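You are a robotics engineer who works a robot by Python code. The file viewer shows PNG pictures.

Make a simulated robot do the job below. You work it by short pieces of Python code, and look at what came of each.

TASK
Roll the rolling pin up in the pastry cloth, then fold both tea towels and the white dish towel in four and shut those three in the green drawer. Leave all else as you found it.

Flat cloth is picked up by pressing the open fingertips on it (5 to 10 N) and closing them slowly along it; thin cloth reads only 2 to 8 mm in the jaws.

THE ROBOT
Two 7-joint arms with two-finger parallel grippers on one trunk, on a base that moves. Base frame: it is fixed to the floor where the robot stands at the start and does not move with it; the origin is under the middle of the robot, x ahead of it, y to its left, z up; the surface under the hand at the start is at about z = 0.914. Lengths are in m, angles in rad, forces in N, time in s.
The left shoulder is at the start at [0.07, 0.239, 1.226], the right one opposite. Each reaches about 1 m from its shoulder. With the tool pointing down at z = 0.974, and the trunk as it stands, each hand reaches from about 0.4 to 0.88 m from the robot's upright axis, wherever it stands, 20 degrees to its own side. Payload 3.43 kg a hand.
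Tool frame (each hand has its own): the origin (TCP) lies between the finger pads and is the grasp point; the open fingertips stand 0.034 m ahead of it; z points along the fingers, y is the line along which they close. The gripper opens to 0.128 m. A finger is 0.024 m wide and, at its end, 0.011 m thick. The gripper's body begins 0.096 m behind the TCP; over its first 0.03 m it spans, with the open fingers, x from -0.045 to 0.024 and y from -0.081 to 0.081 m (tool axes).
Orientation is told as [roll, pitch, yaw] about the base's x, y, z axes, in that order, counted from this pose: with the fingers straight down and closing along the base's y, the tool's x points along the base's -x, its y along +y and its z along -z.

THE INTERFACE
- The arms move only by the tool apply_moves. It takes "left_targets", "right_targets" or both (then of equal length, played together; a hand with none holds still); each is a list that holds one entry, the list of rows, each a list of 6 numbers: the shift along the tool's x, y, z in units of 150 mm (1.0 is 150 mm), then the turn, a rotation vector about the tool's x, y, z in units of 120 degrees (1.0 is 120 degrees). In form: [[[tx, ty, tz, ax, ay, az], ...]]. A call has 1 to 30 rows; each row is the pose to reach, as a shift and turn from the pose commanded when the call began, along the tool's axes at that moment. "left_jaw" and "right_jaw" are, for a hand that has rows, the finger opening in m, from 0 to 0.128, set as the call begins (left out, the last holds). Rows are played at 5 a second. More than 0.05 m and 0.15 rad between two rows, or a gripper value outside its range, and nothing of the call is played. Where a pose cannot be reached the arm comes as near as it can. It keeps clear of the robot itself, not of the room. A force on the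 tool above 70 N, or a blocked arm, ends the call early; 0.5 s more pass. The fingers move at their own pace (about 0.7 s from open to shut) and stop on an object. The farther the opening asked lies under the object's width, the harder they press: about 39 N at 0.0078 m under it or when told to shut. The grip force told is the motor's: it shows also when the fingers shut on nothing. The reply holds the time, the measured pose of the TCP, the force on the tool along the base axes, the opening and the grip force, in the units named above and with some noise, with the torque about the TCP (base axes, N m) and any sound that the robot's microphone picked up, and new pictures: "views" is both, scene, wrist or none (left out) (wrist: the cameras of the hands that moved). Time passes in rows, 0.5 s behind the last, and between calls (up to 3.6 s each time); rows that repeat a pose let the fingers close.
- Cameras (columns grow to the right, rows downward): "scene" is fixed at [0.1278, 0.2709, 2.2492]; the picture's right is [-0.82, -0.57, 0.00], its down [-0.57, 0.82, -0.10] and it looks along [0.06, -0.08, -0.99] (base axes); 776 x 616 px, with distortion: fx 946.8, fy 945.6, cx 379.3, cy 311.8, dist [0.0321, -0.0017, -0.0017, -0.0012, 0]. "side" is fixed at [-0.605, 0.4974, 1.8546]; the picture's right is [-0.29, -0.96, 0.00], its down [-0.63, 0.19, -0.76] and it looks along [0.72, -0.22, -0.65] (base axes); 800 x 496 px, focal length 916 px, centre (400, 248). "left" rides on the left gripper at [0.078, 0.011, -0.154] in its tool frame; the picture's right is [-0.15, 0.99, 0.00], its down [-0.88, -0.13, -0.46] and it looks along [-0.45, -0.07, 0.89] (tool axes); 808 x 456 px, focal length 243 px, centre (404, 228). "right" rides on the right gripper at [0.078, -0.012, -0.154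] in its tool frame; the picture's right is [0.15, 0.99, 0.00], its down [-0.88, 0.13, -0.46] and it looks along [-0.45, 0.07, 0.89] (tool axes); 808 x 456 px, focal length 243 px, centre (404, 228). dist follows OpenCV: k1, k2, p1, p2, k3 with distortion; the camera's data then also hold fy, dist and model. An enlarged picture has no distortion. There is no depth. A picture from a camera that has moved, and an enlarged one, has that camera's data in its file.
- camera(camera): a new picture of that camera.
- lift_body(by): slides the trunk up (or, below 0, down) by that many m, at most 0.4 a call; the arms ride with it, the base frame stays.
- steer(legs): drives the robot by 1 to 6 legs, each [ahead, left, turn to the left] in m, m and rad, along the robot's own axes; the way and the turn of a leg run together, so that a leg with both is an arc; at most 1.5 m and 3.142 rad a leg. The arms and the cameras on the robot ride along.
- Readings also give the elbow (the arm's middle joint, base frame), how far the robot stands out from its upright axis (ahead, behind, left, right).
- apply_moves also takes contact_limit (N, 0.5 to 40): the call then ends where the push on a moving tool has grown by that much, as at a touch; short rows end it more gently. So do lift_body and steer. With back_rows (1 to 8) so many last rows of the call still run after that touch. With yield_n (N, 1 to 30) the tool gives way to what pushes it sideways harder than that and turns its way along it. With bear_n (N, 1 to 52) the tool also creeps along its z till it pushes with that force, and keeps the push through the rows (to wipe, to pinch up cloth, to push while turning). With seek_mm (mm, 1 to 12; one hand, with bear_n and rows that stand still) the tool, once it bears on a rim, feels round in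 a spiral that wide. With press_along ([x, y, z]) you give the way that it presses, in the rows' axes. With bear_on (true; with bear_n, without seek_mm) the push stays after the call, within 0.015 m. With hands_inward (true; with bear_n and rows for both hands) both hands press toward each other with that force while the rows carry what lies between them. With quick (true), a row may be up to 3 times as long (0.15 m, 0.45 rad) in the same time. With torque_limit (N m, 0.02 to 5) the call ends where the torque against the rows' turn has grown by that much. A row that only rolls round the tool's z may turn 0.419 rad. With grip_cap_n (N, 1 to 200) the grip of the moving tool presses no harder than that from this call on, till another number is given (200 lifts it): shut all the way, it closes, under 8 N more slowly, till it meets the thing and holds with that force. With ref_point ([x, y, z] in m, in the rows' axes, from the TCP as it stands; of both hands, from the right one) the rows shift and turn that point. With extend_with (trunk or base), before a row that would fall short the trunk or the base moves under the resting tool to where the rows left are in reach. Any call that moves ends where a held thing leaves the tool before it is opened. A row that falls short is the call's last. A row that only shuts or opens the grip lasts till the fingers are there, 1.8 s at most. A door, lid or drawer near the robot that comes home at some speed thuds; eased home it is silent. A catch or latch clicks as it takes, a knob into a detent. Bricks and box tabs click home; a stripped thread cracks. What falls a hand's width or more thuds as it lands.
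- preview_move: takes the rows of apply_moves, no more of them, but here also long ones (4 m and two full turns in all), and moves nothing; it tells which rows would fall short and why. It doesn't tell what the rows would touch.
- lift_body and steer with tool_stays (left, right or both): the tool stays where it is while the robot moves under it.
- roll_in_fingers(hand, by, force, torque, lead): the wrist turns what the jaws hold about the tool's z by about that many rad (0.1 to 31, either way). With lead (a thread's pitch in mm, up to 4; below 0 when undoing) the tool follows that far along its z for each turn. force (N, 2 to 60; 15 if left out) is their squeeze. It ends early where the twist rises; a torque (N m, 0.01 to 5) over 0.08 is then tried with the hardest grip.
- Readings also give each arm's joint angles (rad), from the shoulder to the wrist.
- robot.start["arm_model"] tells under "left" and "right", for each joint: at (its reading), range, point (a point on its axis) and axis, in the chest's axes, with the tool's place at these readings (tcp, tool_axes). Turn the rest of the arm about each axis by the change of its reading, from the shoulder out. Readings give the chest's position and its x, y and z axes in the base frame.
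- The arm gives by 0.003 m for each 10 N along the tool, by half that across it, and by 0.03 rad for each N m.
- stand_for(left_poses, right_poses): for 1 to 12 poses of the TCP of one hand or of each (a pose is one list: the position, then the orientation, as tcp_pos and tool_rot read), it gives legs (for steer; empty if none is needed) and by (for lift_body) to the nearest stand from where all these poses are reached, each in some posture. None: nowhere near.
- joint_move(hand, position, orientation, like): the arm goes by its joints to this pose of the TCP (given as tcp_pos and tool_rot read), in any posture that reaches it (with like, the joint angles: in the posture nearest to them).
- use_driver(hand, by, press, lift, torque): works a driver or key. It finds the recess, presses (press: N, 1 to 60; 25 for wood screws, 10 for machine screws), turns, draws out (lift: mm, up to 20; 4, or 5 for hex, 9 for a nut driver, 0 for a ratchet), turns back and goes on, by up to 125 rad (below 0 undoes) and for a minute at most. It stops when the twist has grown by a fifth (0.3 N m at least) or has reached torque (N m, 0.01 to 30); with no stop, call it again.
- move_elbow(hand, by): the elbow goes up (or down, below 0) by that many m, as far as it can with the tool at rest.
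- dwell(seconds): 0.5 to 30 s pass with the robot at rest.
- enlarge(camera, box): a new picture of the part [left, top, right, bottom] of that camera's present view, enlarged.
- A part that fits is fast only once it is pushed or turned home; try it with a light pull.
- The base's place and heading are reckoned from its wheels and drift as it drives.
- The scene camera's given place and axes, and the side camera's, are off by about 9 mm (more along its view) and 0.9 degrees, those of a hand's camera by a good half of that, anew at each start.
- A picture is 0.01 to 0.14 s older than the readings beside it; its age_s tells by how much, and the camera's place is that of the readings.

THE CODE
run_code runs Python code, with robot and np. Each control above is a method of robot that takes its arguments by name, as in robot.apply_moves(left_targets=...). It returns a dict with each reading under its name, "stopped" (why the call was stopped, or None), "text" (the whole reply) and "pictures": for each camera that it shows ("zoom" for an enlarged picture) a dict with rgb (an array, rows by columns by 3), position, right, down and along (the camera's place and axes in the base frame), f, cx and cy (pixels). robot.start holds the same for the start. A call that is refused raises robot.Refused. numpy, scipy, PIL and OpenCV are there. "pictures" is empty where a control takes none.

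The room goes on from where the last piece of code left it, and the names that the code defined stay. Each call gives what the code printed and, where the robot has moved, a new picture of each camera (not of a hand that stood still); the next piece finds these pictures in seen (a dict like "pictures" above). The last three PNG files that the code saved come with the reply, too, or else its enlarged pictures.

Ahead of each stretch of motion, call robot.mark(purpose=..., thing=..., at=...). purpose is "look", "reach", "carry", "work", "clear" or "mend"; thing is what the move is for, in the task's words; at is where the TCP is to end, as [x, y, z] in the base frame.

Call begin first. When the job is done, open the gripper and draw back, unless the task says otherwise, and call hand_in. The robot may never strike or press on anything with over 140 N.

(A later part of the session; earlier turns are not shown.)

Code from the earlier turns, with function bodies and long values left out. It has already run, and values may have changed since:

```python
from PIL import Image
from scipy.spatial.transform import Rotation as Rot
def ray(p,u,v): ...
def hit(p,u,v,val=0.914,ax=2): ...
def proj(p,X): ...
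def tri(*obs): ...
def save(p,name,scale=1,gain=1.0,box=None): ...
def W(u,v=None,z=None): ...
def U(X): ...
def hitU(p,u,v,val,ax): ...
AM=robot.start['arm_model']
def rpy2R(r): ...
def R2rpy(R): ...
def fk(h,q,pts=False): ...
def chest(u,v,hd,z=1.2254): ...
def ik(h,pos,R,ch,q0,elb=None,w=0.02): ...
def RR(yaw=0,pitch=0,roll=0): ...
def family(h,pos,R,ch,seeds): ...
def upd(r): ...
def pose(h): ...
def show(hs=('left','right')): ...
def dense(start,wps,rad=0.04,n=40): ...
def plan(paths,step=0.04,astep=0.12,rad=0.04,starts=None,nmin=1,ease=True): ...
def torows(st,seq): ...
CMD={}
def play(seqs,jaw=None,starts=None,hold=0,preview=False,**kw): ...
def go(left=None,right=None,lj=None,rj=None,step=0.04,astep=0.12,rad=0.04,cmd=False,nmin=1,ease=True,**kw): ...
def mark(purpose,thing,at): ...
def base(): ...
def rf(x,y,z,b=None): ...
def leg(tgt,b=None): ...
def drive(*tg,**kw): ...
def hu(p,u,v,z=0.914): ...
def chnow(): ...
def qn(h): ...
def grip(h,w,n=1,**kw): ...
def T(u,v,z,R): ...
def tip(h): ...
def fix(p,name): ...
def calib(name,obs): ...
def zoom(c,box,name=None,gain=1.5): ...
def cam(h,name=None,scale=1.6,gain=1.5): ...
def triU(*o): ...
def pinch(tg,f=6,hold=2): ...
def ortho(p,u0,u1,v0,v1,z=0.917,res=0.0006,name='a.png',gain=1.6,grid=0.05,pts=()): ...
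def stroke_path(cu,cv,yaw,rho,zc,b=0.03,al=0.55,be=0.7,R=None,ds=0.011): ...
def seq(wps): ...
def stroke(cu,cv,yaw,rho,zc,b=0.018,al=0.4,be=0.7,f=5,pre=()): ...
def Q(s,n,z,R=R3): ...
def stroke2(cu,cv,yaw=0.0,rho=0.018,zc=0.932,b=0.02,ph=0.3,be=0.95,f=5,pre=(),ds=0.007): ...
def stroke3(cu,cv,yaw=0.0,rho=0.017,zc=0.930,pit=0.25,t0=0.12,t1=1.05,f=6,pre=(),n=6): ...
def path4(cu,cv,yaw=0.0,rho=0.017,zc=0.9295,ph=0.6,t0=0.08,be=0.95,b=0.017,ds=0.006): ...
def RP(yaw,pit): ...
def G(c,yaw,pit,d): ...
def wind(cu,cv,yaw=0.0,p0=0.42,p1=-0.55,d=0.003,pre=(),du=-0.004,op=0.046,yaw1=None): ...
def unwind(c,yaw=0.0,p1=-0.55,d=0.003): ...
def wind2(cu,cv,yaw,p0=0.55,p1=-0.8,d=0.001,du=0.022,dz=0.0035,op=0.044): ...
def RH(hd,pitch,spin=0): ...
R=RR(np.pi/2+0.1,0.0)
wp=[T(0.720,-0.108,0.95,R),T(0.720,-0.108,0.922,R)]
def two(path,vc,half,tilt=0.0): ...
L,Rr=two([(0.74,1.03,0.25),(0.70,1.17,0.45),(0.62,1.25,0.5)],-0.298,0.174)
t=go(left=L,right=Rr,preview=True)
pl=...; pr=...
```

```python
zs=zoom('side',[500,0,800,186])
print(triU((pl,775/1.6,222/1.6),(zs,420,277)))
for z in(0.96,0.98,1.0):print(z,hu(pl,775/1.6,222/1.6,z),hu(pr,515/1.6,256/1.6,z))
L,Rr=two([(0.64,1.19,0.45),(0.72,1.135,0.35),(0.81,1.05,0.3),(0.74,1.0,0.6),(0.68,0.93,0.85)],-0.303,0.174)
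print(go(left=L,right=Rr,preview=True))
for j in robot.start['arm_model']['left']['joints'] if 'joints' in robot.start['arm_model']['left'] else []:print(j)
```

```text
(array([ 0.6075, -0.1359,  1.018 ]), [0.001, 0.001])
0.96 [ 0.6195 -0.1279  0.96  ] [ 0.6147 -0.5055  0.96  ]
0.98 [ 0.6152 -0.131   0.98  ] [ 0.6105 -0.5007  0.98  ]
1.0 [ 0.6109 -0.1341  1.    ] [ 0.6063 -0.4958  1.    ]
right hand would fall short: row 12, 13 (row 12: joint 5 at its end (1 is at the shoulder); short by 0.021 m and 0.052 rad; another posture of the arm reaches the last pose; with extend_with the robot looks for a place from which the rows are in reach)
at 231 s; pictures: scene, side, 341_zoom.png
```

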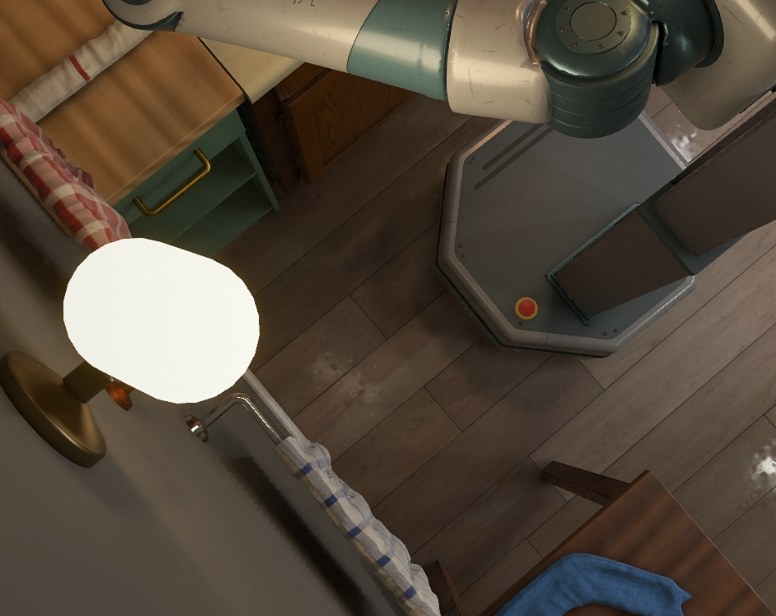

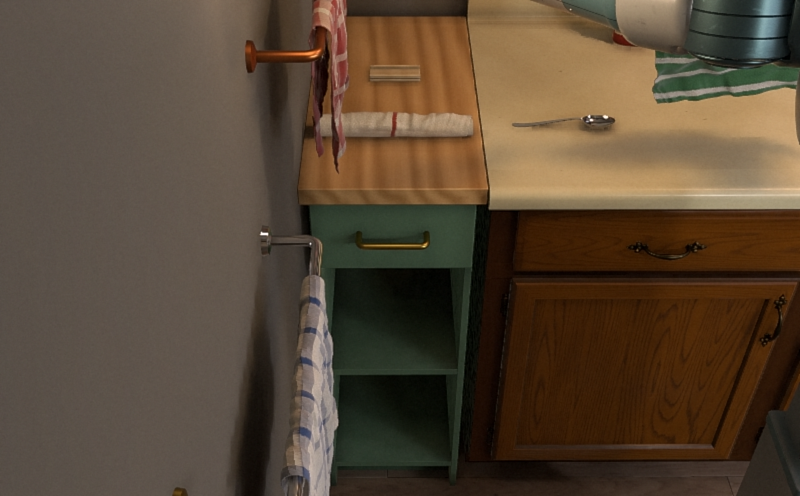

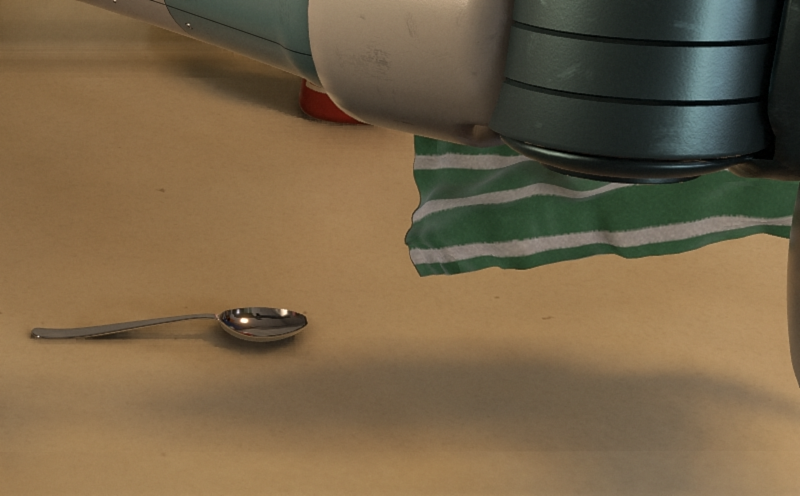

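```python
print(np.array(AM['left']['range']).tolist());print(np.array(AM['right']['range']).tolist())
for pe in(0.55,0.65,0.75):
  for tl in(0,0.2,-0.2):
    L,Rr=two([(0.63,1.16,0.45),(0.72,1.105,0.35),(0.80,1.03,0.25),(0.74,0.99,0.45),(0.68,0.93,pe)],-0.303,0.174,tl)
    print(pe,tl,go(left=L,right=Rr,preview=True)[:150])
```

```text
[[-1.15192, 2.96706], [-0.40143, 2.56563], [-2.56563, 2.56563], [0.03491, 2.51327], [-2.86234, 2.86234], [-2.00713, 2.00713], [-3.00197, 3.00197]]
[[-1.15192, 2.96706], [-0.40143, 2.56563], [-2.56563, 2.56563], [0.03491, 2.51327], [-2.86234, 2.86234], [-2.00713, 2.00713], [-3.00197, 3.00197]]
0.55 0 every row is in reach
0.55 0.2 every row is in reach
0.55 -0.2 left hand would fall short: row 2 (row 2: joint 6, 7 at its end (1 is at the shoulder); short by 0.037 m and 0.087 rad; another posture of the arm rea
0.65 0 every row is in reach
0.65 0.2 every row is in reach
0.65 -0.2 left hand would fall short: row 2 (row 2: joint 6, 7 at its end (1 is at the shoulder); short by 0.037 m and 0.087 rad; another posture of the arm rea
0.75 0 right hand would fall short: row 13 (row 13: joint 5 at its end (1 is at the shoulder); short by 0.015 m and 0.052 rad; another posture of the arm rea
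0.75 0.2 right hand would fall short: row 13 (row 13: joint 5 at its end (1 is at the shoulder); short by 0.017 m and 0.052 rad; another posture of the arm rea
0.75 -0.2 left hand would fall short: row 2 (row 2: joint 6, 7 at its end (1 is at the shoulder); short by 0.038 m and 0.105 rad; another posture of the arm rea
at 231 s; pictures: scene, side
```

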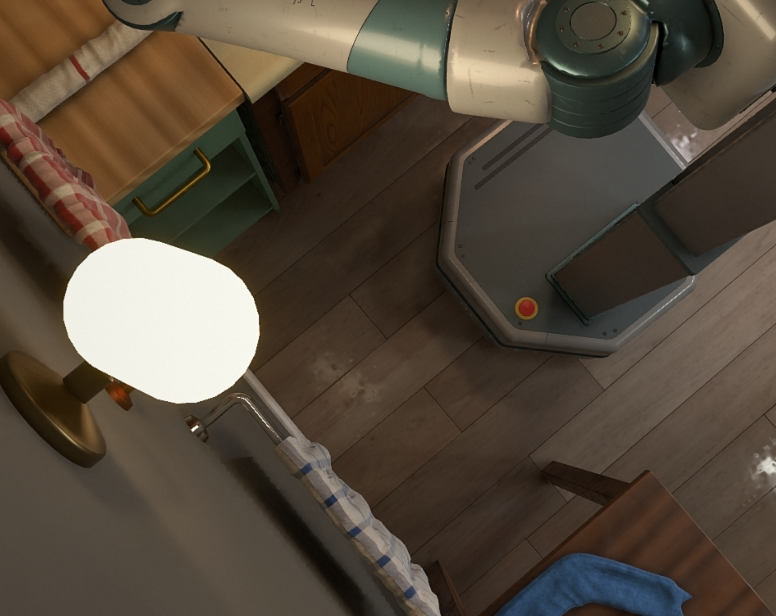

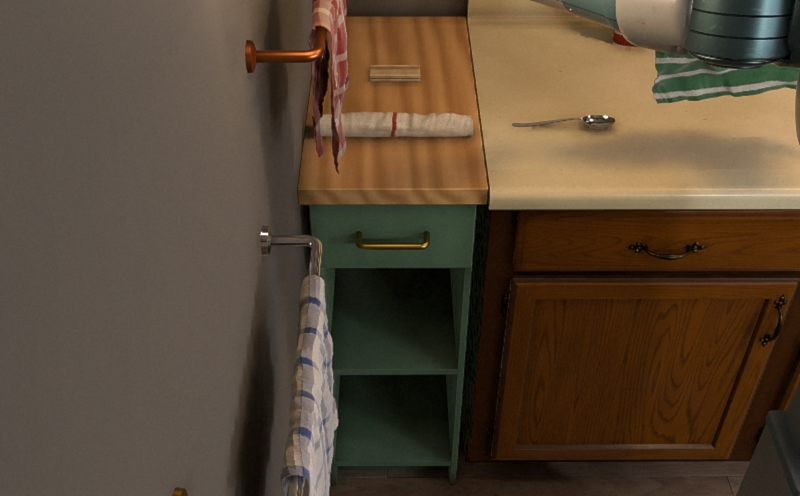

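```python
L,Rr=two([(0.61,1.175,0.47),(0.70,1.105,0.35),(0.79,1.03,0.25)],-0.303,0.174)
mark('work','green striped tea towel',L[-1][0])
go(left=L,right=Rr,step=0.025,cmd=True);show()
pl=cam('left','left.png');pr=cam('right','right.png')
a=ortho(pl,0.58,0.88,-0.305,-0.03,name=None,res=0.0004,grid=0.02);b=ortho(pr,0.58,0.88,-0.58,-0.305,name=None,res=0.0004,grid=0.02)
def side2(a,b,name):
    im=Image.new('RGB',(a.width+b.width,a.height));im.paste(a,(0,0));im.paste(b,(a.width,0));im.save(name)
side2(a,b,'c.png')
```

```text
left tcp [ 0.7816 -0.1282  1.0599] z-ax [ 0.245 -0.001 -0.969] y-ax [-0.969 -0.004 -0.245] F [-1.3 -0.8 -0.7] w 0.0024 grip 39.1 elb [0.497 0.125 1.247] q [1.07, 0.513, -1.117, 1.574, 0.93, -1.593, 2.496]
right tcp [ 0.7806 -0.4781  1.0623] z-ax [ 0.25  -0.    -0.968] y-ax [ 0.968 -0.002  0.25 ] F [ 0.  -1.4  0.5] w 0.0008 grip 39.3 elb [ 0.512 -0.737  1.372] q [1.457, 0.553, -1.735, 1.559, -1.899, 1.216, -0.497]
base [ 0.0714 -0.2934] -0.019 chest z 1.4203 t 234.5
  > left joints allow a turn about the tool's z of: [5.76, -1.571]
  > right joints allow a turn about the tool's z of: [3.665, -2.443]
at 235 s; pictures: scene, right, left, side, left.png, right.png, c.png
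```

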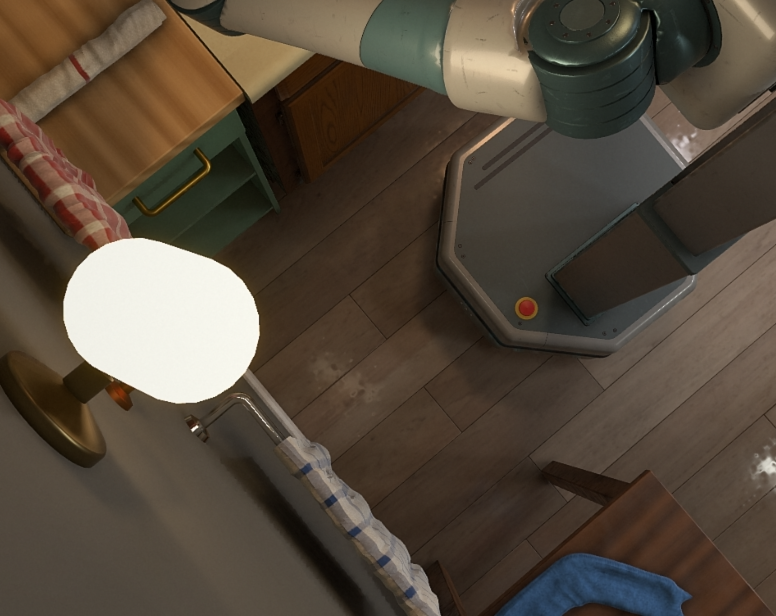

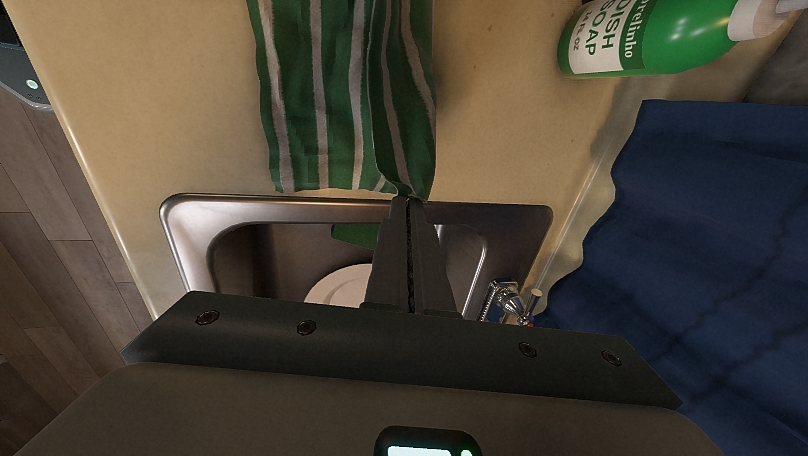

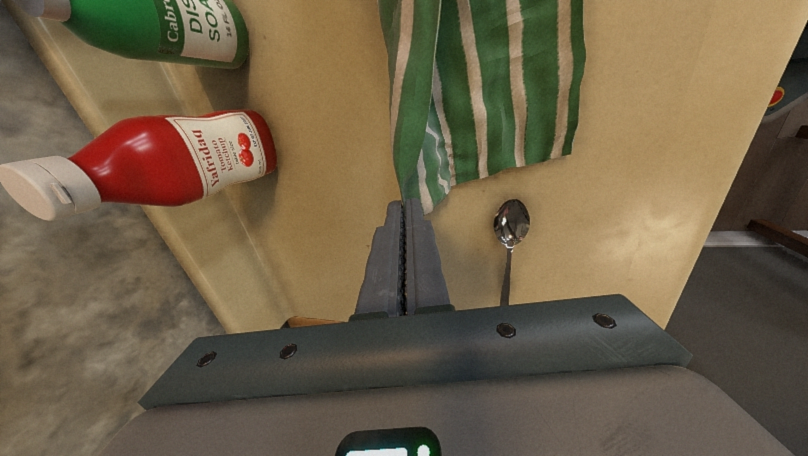

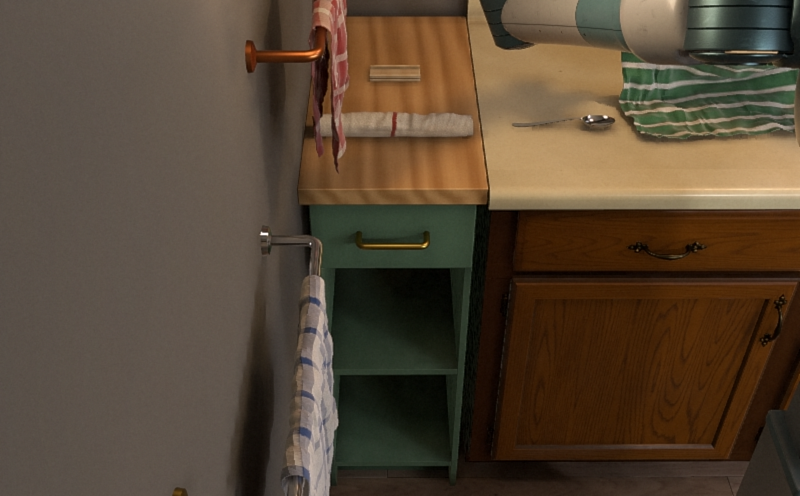

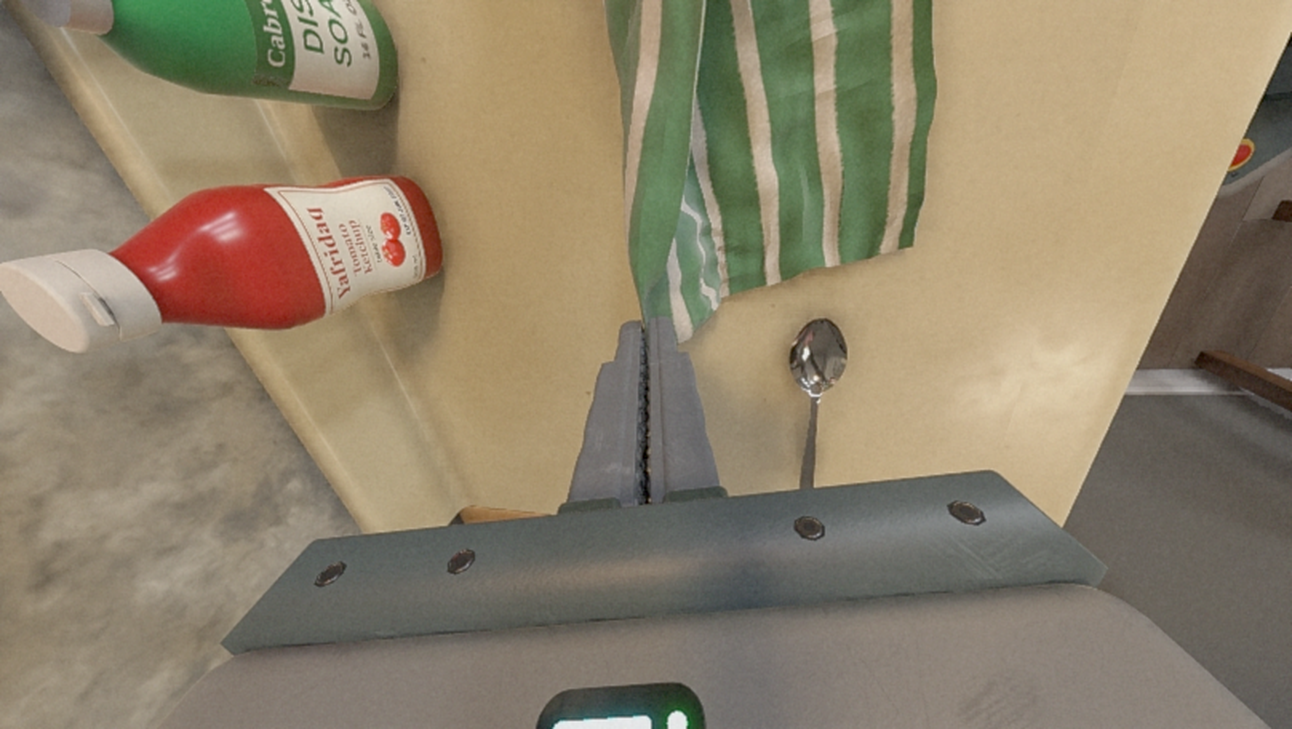

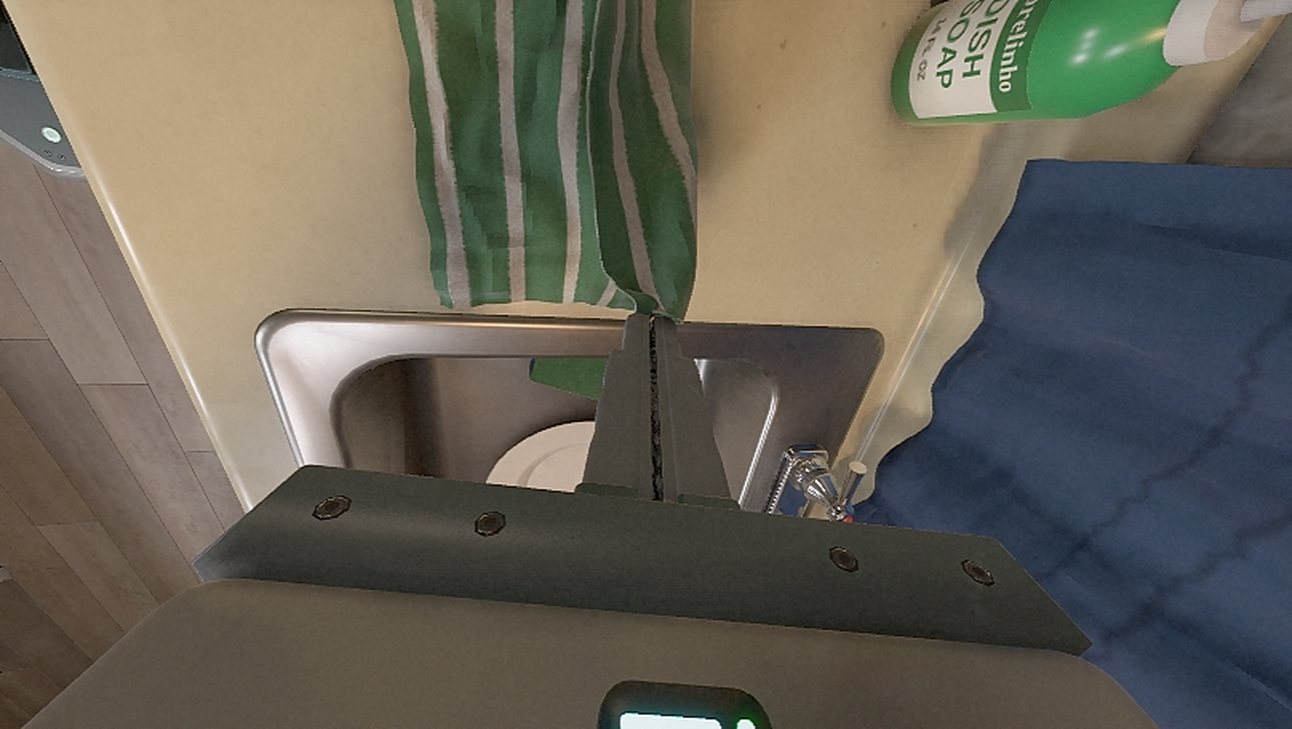

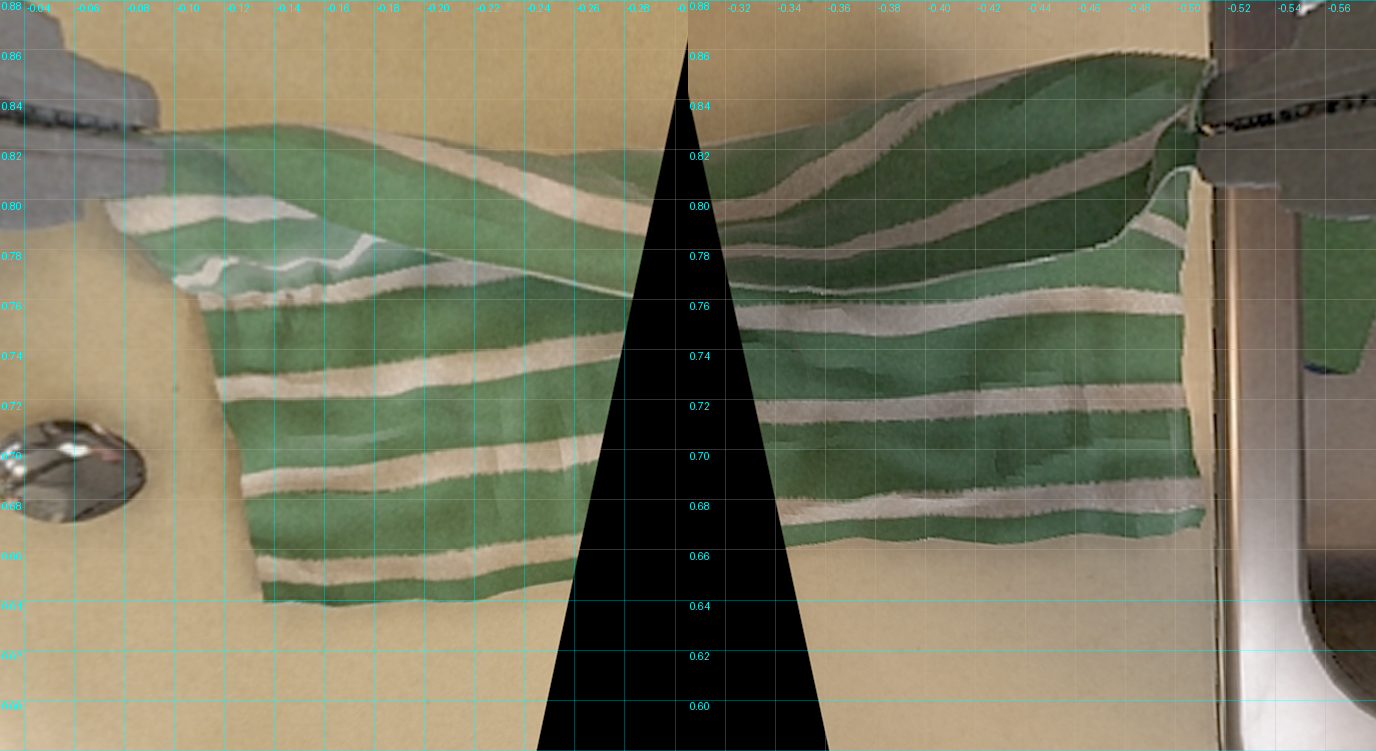

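```python
y=0.07
L=[T(0.745,-0.140,1.015,RR(np.pi/2+y/2,0.4)),T(0.685,-0.152,0.972,RR(np.pi/2+y,0.55)),T(0.657,-0.155,0.928,RR(np.pi/2+y,0.65))]
Rr=[T(0.755,-0.488,1.015,RR(-np.pi/2+y/2,0.4)),T(0.703,-0.499,0.972,RR(-np.pi/2+y,0.55)),T(0.676,-0.502,0.928,RR(-np.pi/2+y,0.65))]
t=go(left=L,right=Rr,preview=True);print(t)
if 'short' not in t:
    mark('work','green striped tea towel',L[-1][0])
    go(left=L,right=Rr,step=0.022,cmd=True);show()
    pl=cam('left','left.png');pr=cam('right','right.png')
    a=ortho(pl,0.58,0.88,-0.305,-0.08,z=0.92,name=None,res=0.0004,grid=0.02);b=ortho(pr,0.58,0.88,-0.56,-0.335,z=0.92,name=None,res=0.0004,grid=0.02)
    side2(a,b,'c.png')
```

```text
every row is in reach
left tcp [ 0.636  -0.1553  0.9527] z-ax [ 0.598 -0.003 -0.801] y-ax [-0.799 -0.071 -0.597] F [-1.7 -1.  -1. ] w 0.0024 grip 38.9 elb [0.333 0.139 1.086] q [0.452, 0.538, -0.986, 2.072, 0.115, -1.52, 2.721]
right tcp [ 0.6545 -0.5037  0.9543] z-ax [ 0.605  0.002 -0.796] y-ax [0.794 0.069 0.604] F [-0.2 -3.   0.9] w 0.0008 grip 38.8 elb [ 0.435 -0.807  1.275] q [1.15, 0.749, -1.868, 2.04, -2.84, 1.206, 0.035]
base [ 0.0714 -0.2934] -0.019 chest z 1.4207 t 237.3
  > left joints allow a turn about the tool's z of: [6.283, -1.222]
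  > right joints allow a turn about the tool's z of: [3.316, -3.665]
at 237 s; pictures: scene, right, left, side, left.png, right.png, c.png
```

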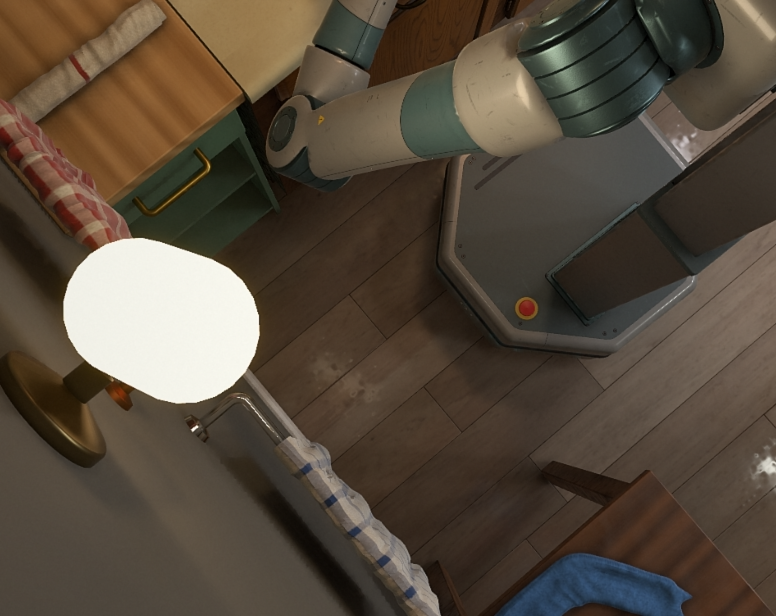

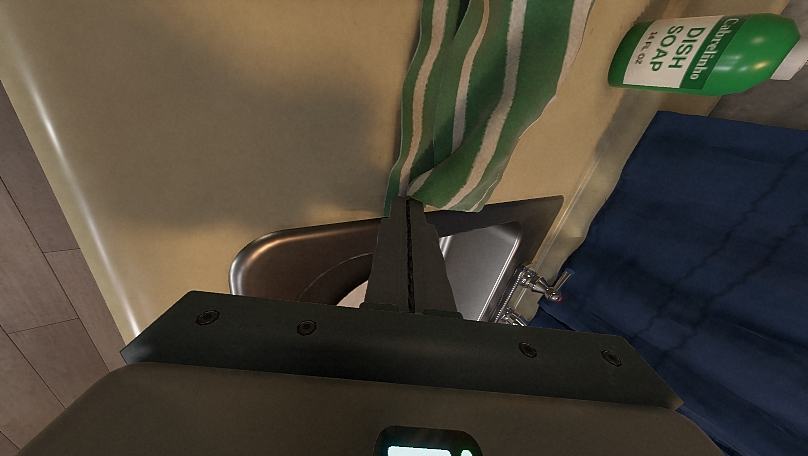

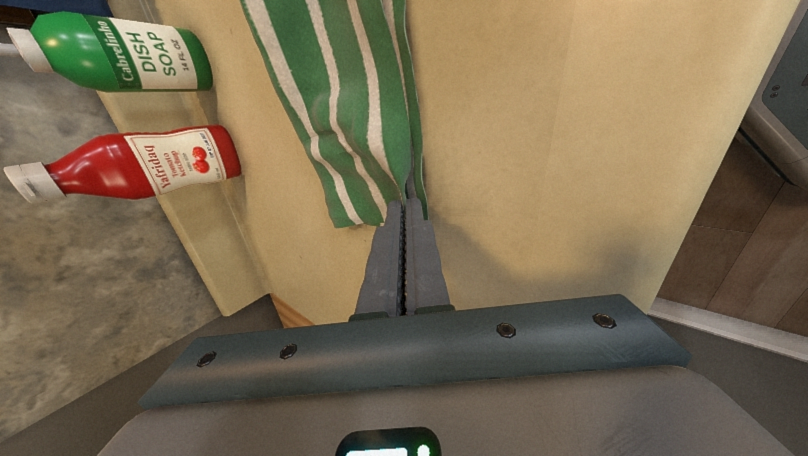

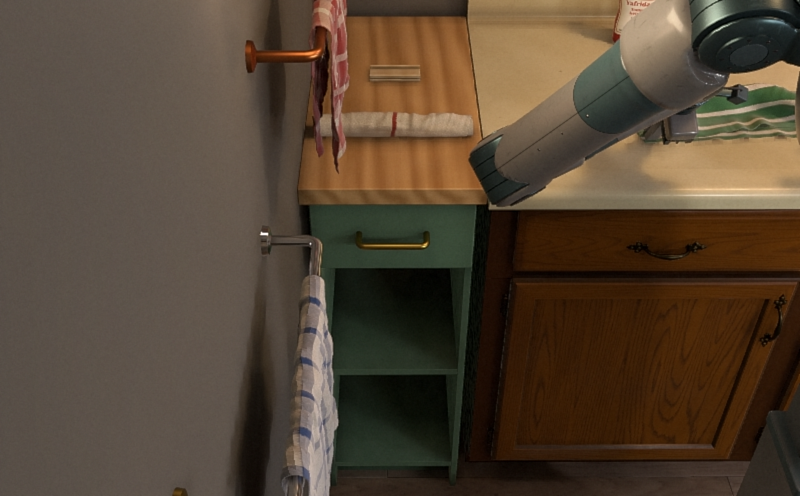

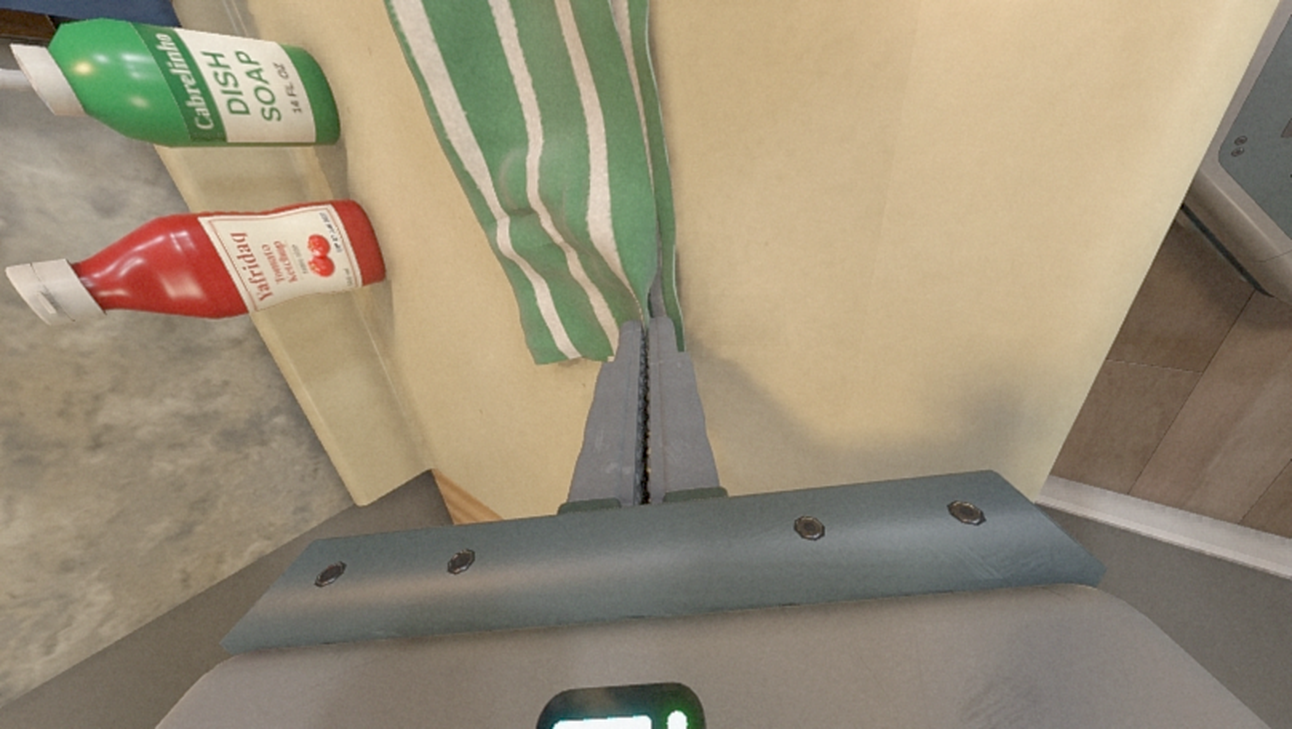

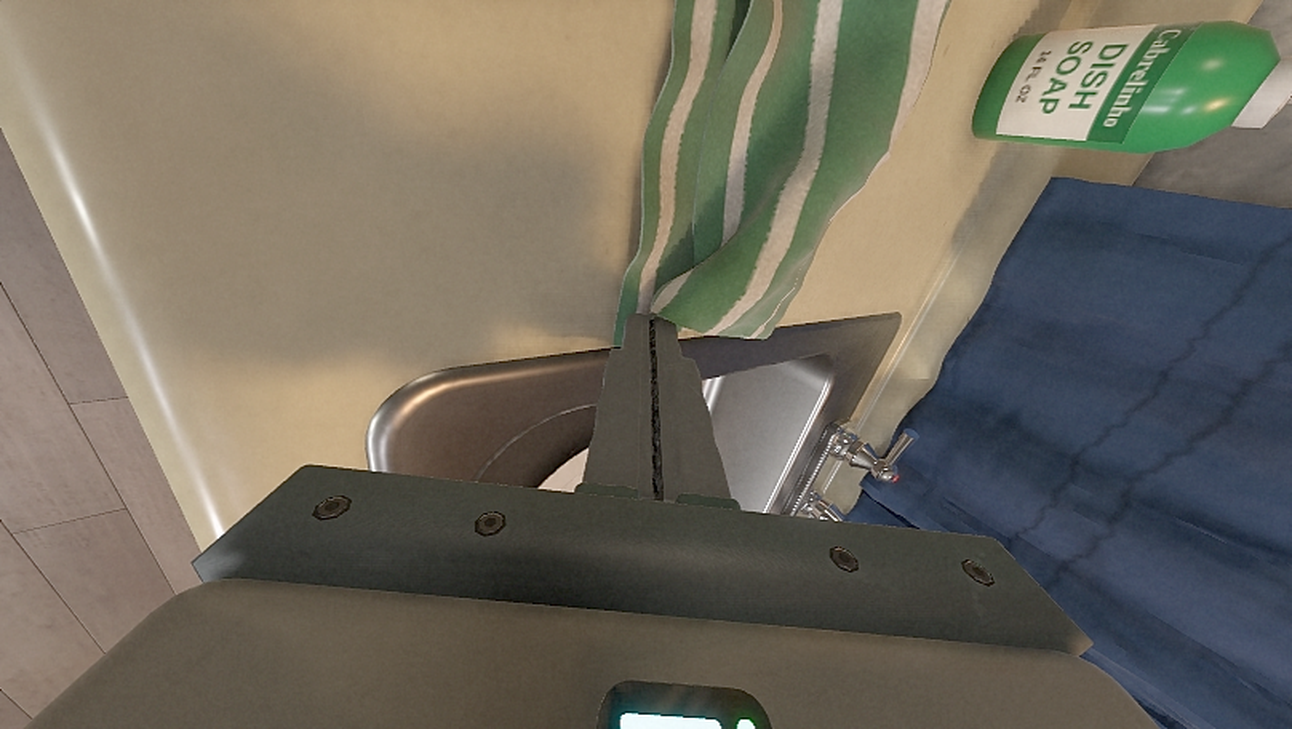

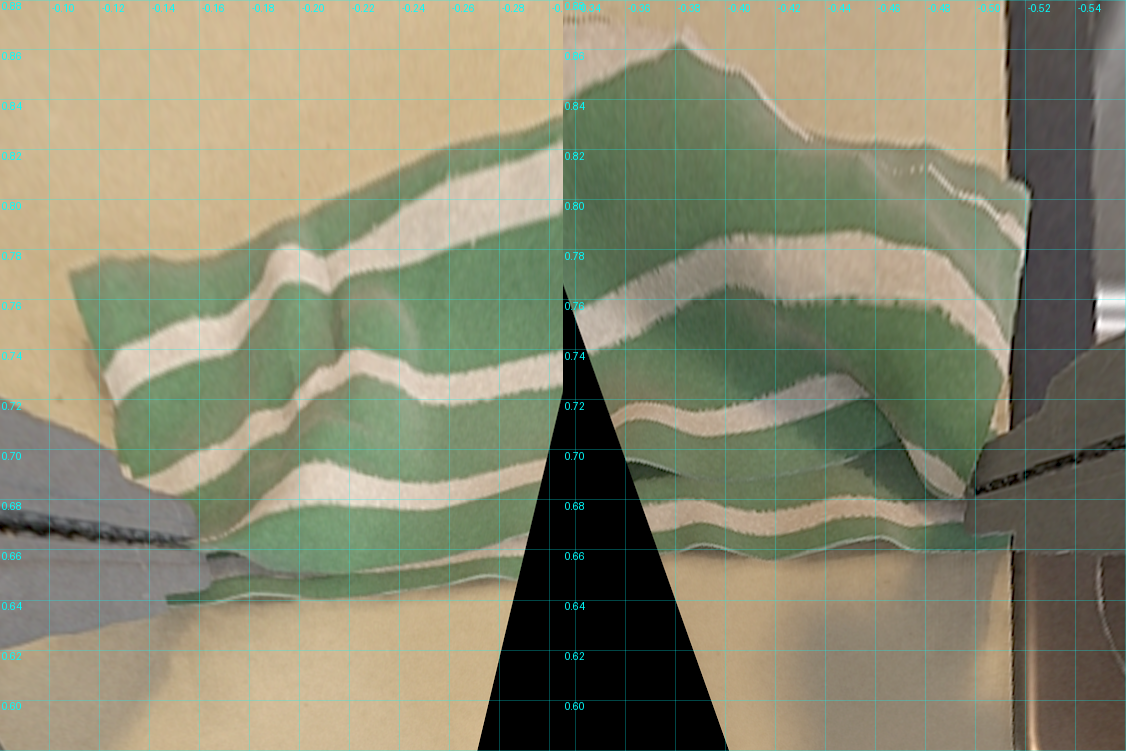

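```python
zoom('right',[330,100,560,240],'a.png',gain=2.0);zoom('side',[620,60,800,172],'b.png');zoom('left',[300,130,500,250],'c.png')
```

```text
at 237 s; pictures: a.png, b.png, c.png
```

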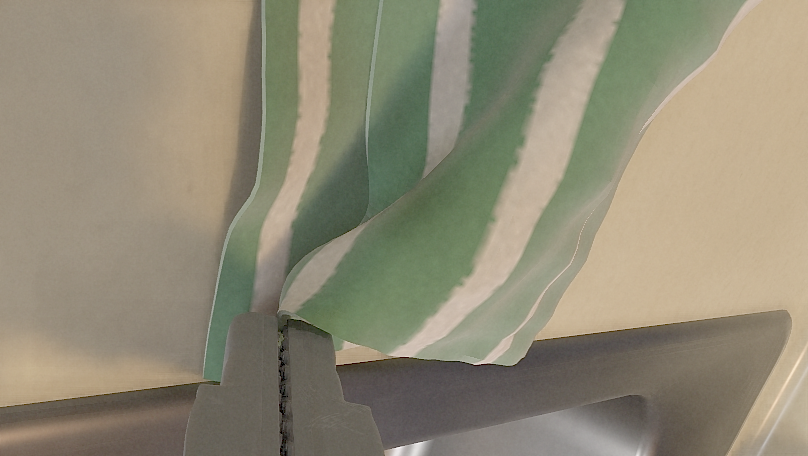

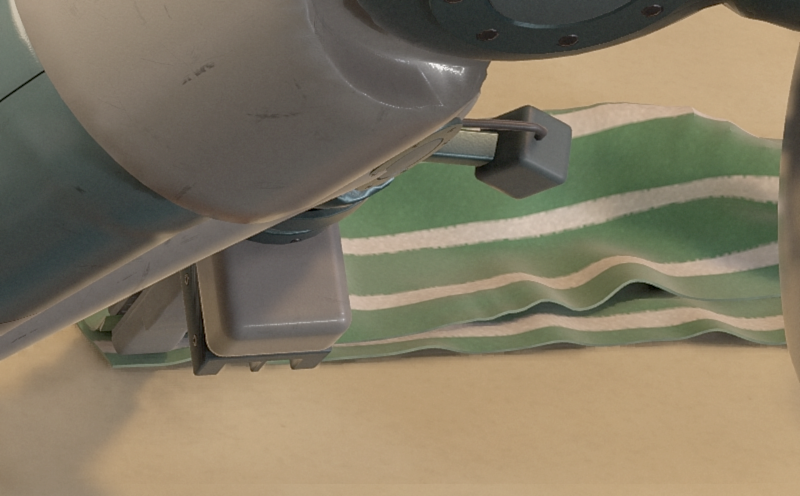

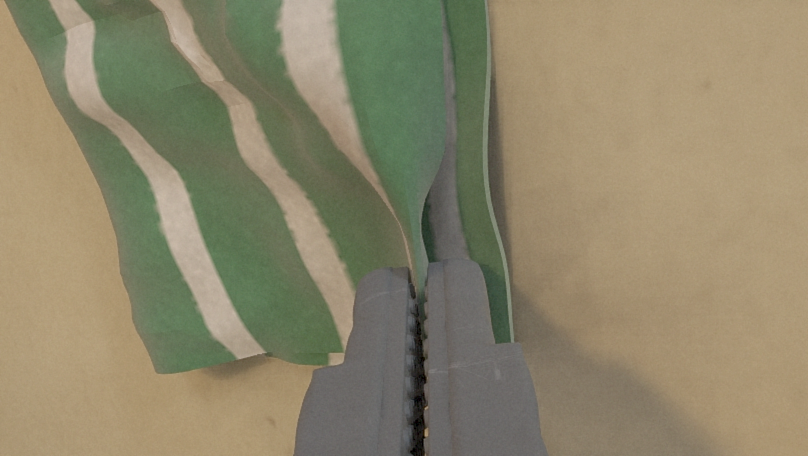

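```python
Rr=[T(0.658,-0.503,0.957,RR(-np.pi/2+y,0.25)),T(0.660,-0.503,0.945,RR(-np.pi/2+y,-0.15)),T(0.682,-0.503,0.926,RR(-np.pi/2+y,-0.3))]
t=go(right=Rr,preview=True);print(t)
if 'short' not in t:
    mark('mend','green striped tea towel',Rr[-1][0])
    go(right=Rr,step=0.02,cmd=True,rad=0.01);show(['right'])
    pr=cam('right','right.png')
    b=ortho(pr,0.58,0.88,-0.56,-0.335,z=0.92,name='c.png',res=0.0004,grid=0.02)
```

```text
every row is in reach
right tcp [ 0.6904 -0.5046  0.9584] z-ax [-0.293  0.    -0.956] y-ax [ 0.954  0.071 -0.293] F [-0.4  1.  -0.8] w 0.0008 grip 39.5 elb [ 0.516 -0.705  1.318] q [1.323, 0.471, -1.796, 1.248, -1.47, 1.395, -0.897]
base [ 0.0714 -0.2934] -0.019 chest z 1.4217 t 239.8
  > right joints allow a turn about the tool's z of: [4.014, -2.094]
at 240 s; pictures: scene, right, side, right.png, c.png
```

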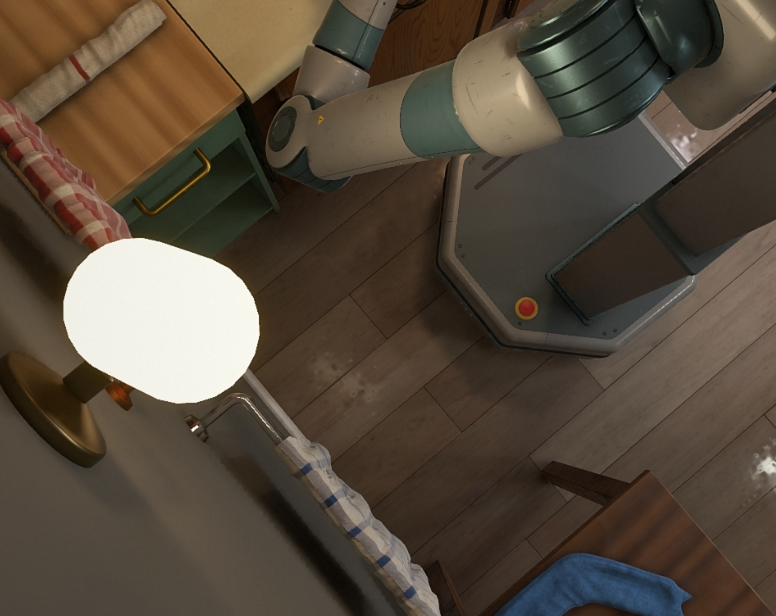

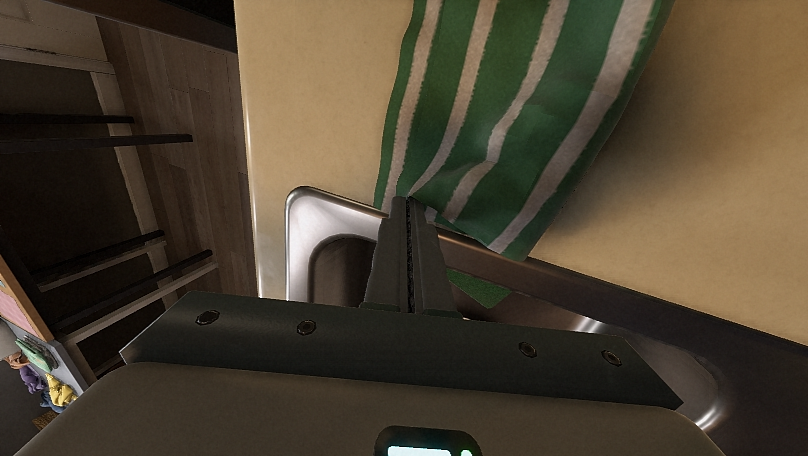

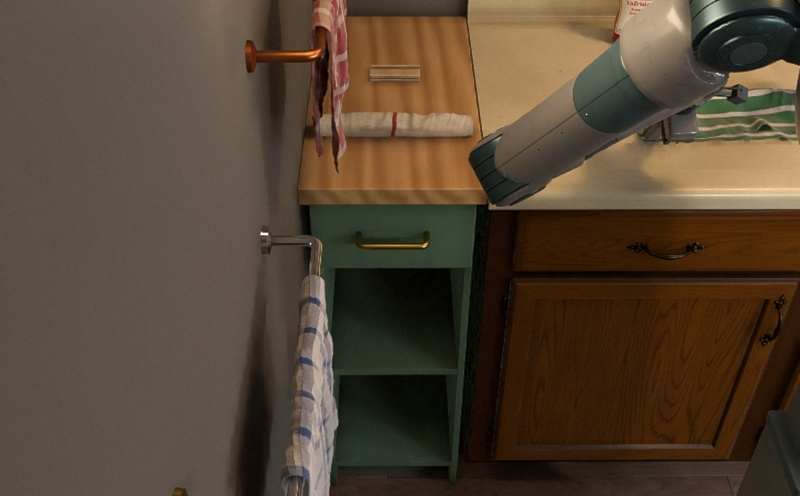

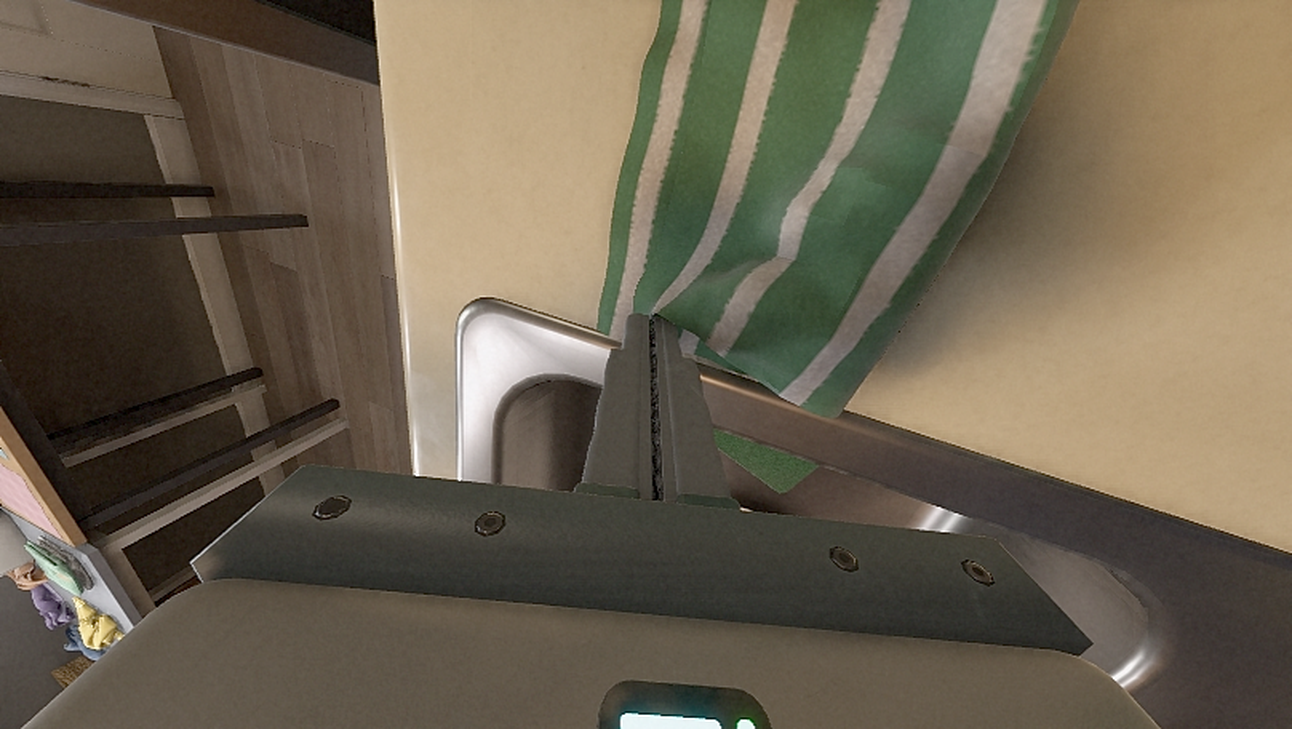

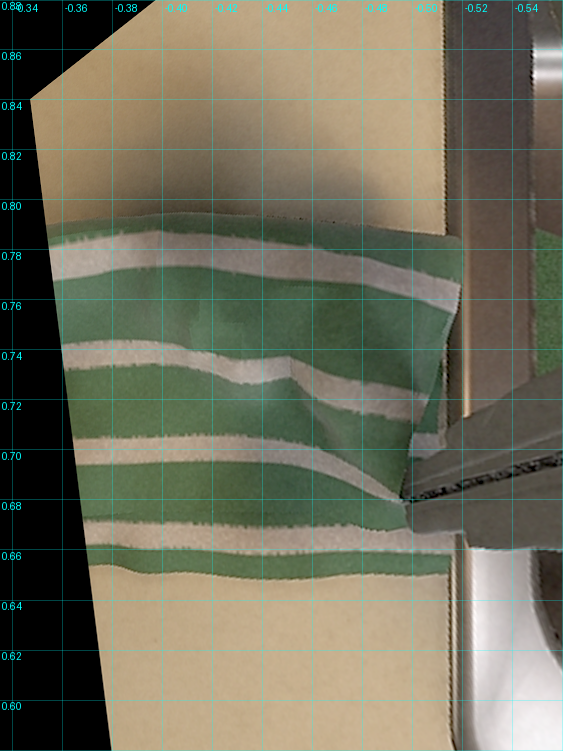

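```python
zoom('right',[0,250,130,456],'a.png',gain=1.8)
im=Image.open('a.png').rotate(90,expand=True);im.save('a.png')
print(hu(pr,40,385,0.8),hu(pr,40,385,0.5),hu(pr,190,138,0),hu(pr,165,233,0),hu(pr,210,255,0))
```

```text
[-1.3323 -2.4363  0.8   ] [-3.3122 -4.3735  0.5   ] [-0.882  -0.8813  0.    ] [-1.3104 -1.6993  0.    ] [-0.8799 -1.7306  0.    ]
at 240 s; pictures: a.png
```

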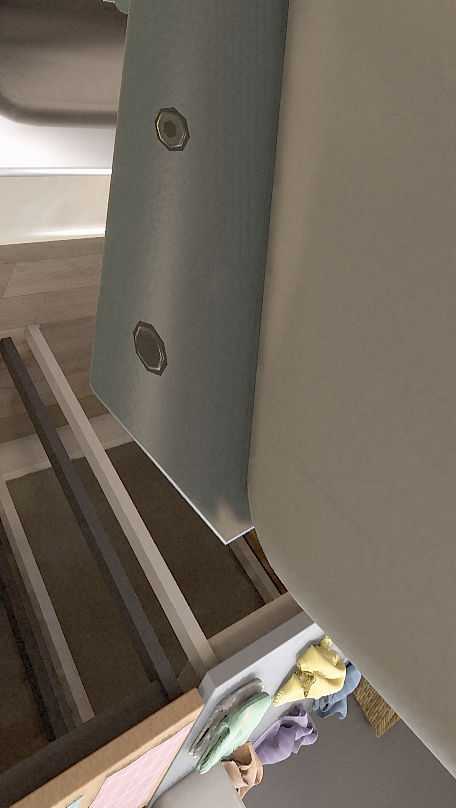

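```python
def RD(pitch,skew,yaw=np.pi/2):
    "closing line in the u-z plane; fingers pitched to +u and skewed to +v about the closing line"
    R=RR(yaw,pitch);a=Rot.from_rotvec(R[:,1]*skew).as_matrix()@R
    return a if U(a[:,2])[1]*skew>=0 else Rot.from_rotvec(-R[:,1]*skew).as_matrix()@R
Rh=RD(0.95,0.45);print(U(Rh[:,2]),U(Rh[:,1]),U(Rh[:,0]))
Rl=RR(np.pi/2+y,0.65);Rq=RR(-np.pi/2+y,-0.3)
mark('work','green striped tea towel',T(0.671,-0.504,0.925,Rq)[0])
go(right=[T(0.670,-0.505,0.925,Rq)],cmd=True)
mark('clear','green striped tea towel',T(0.62,-0.155,0.97,Rl)[0])
play({h:[CMD[h]] for h in('left','right')},{'left':0.018,'right':0.022},dict(CMD),grip_cap_n=200)
L=[T(0.618,-0.157,0.965,Rl),T(0.50,0.0,1.01,RD(0.8,0.2)),T(0.41,0.25,0.90,Rh)]
Rr=[T(0.675,-0.505,0.985,Rq),T(0.70,-0.38,1.03,RR(-0.8,0.0)),T(0.70,-0.17,1.02,RR(0.15,0.0))]
t=go(left=L,right=Rr,preview=True);print(t)
if 'short' not in t:
    mark('reach','green striped tea towel and green drawer',Rr[-1][0])
    go(left=L,right=Rr,cmd=True,rad=0.03);show()
    pl=cam('left','left.png');pr=cam('right','right.png')
    ortho(pr,0.58,0.88,-0.56,-0.04,z=0.92,name='c.png',res=0.0005,grid=0.02)
```

```text
[ 0.7324  0.435  -0.5238] [-0.5817  0.     -0.8134] [ 0.3538 -0.9004 -0.253 ]
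left hand would fall short: row 7, 8, 9, 10, 11, 12 (row 7: joint 4 at its end (1 is at the shoulder); short by 0.016 m and 0.017 rad; another posture of the arm reaches the last pose; with extend_with the robot looks for a place from which the rows are in reach)
at 242 s; pictures: scene, right, left, side
```

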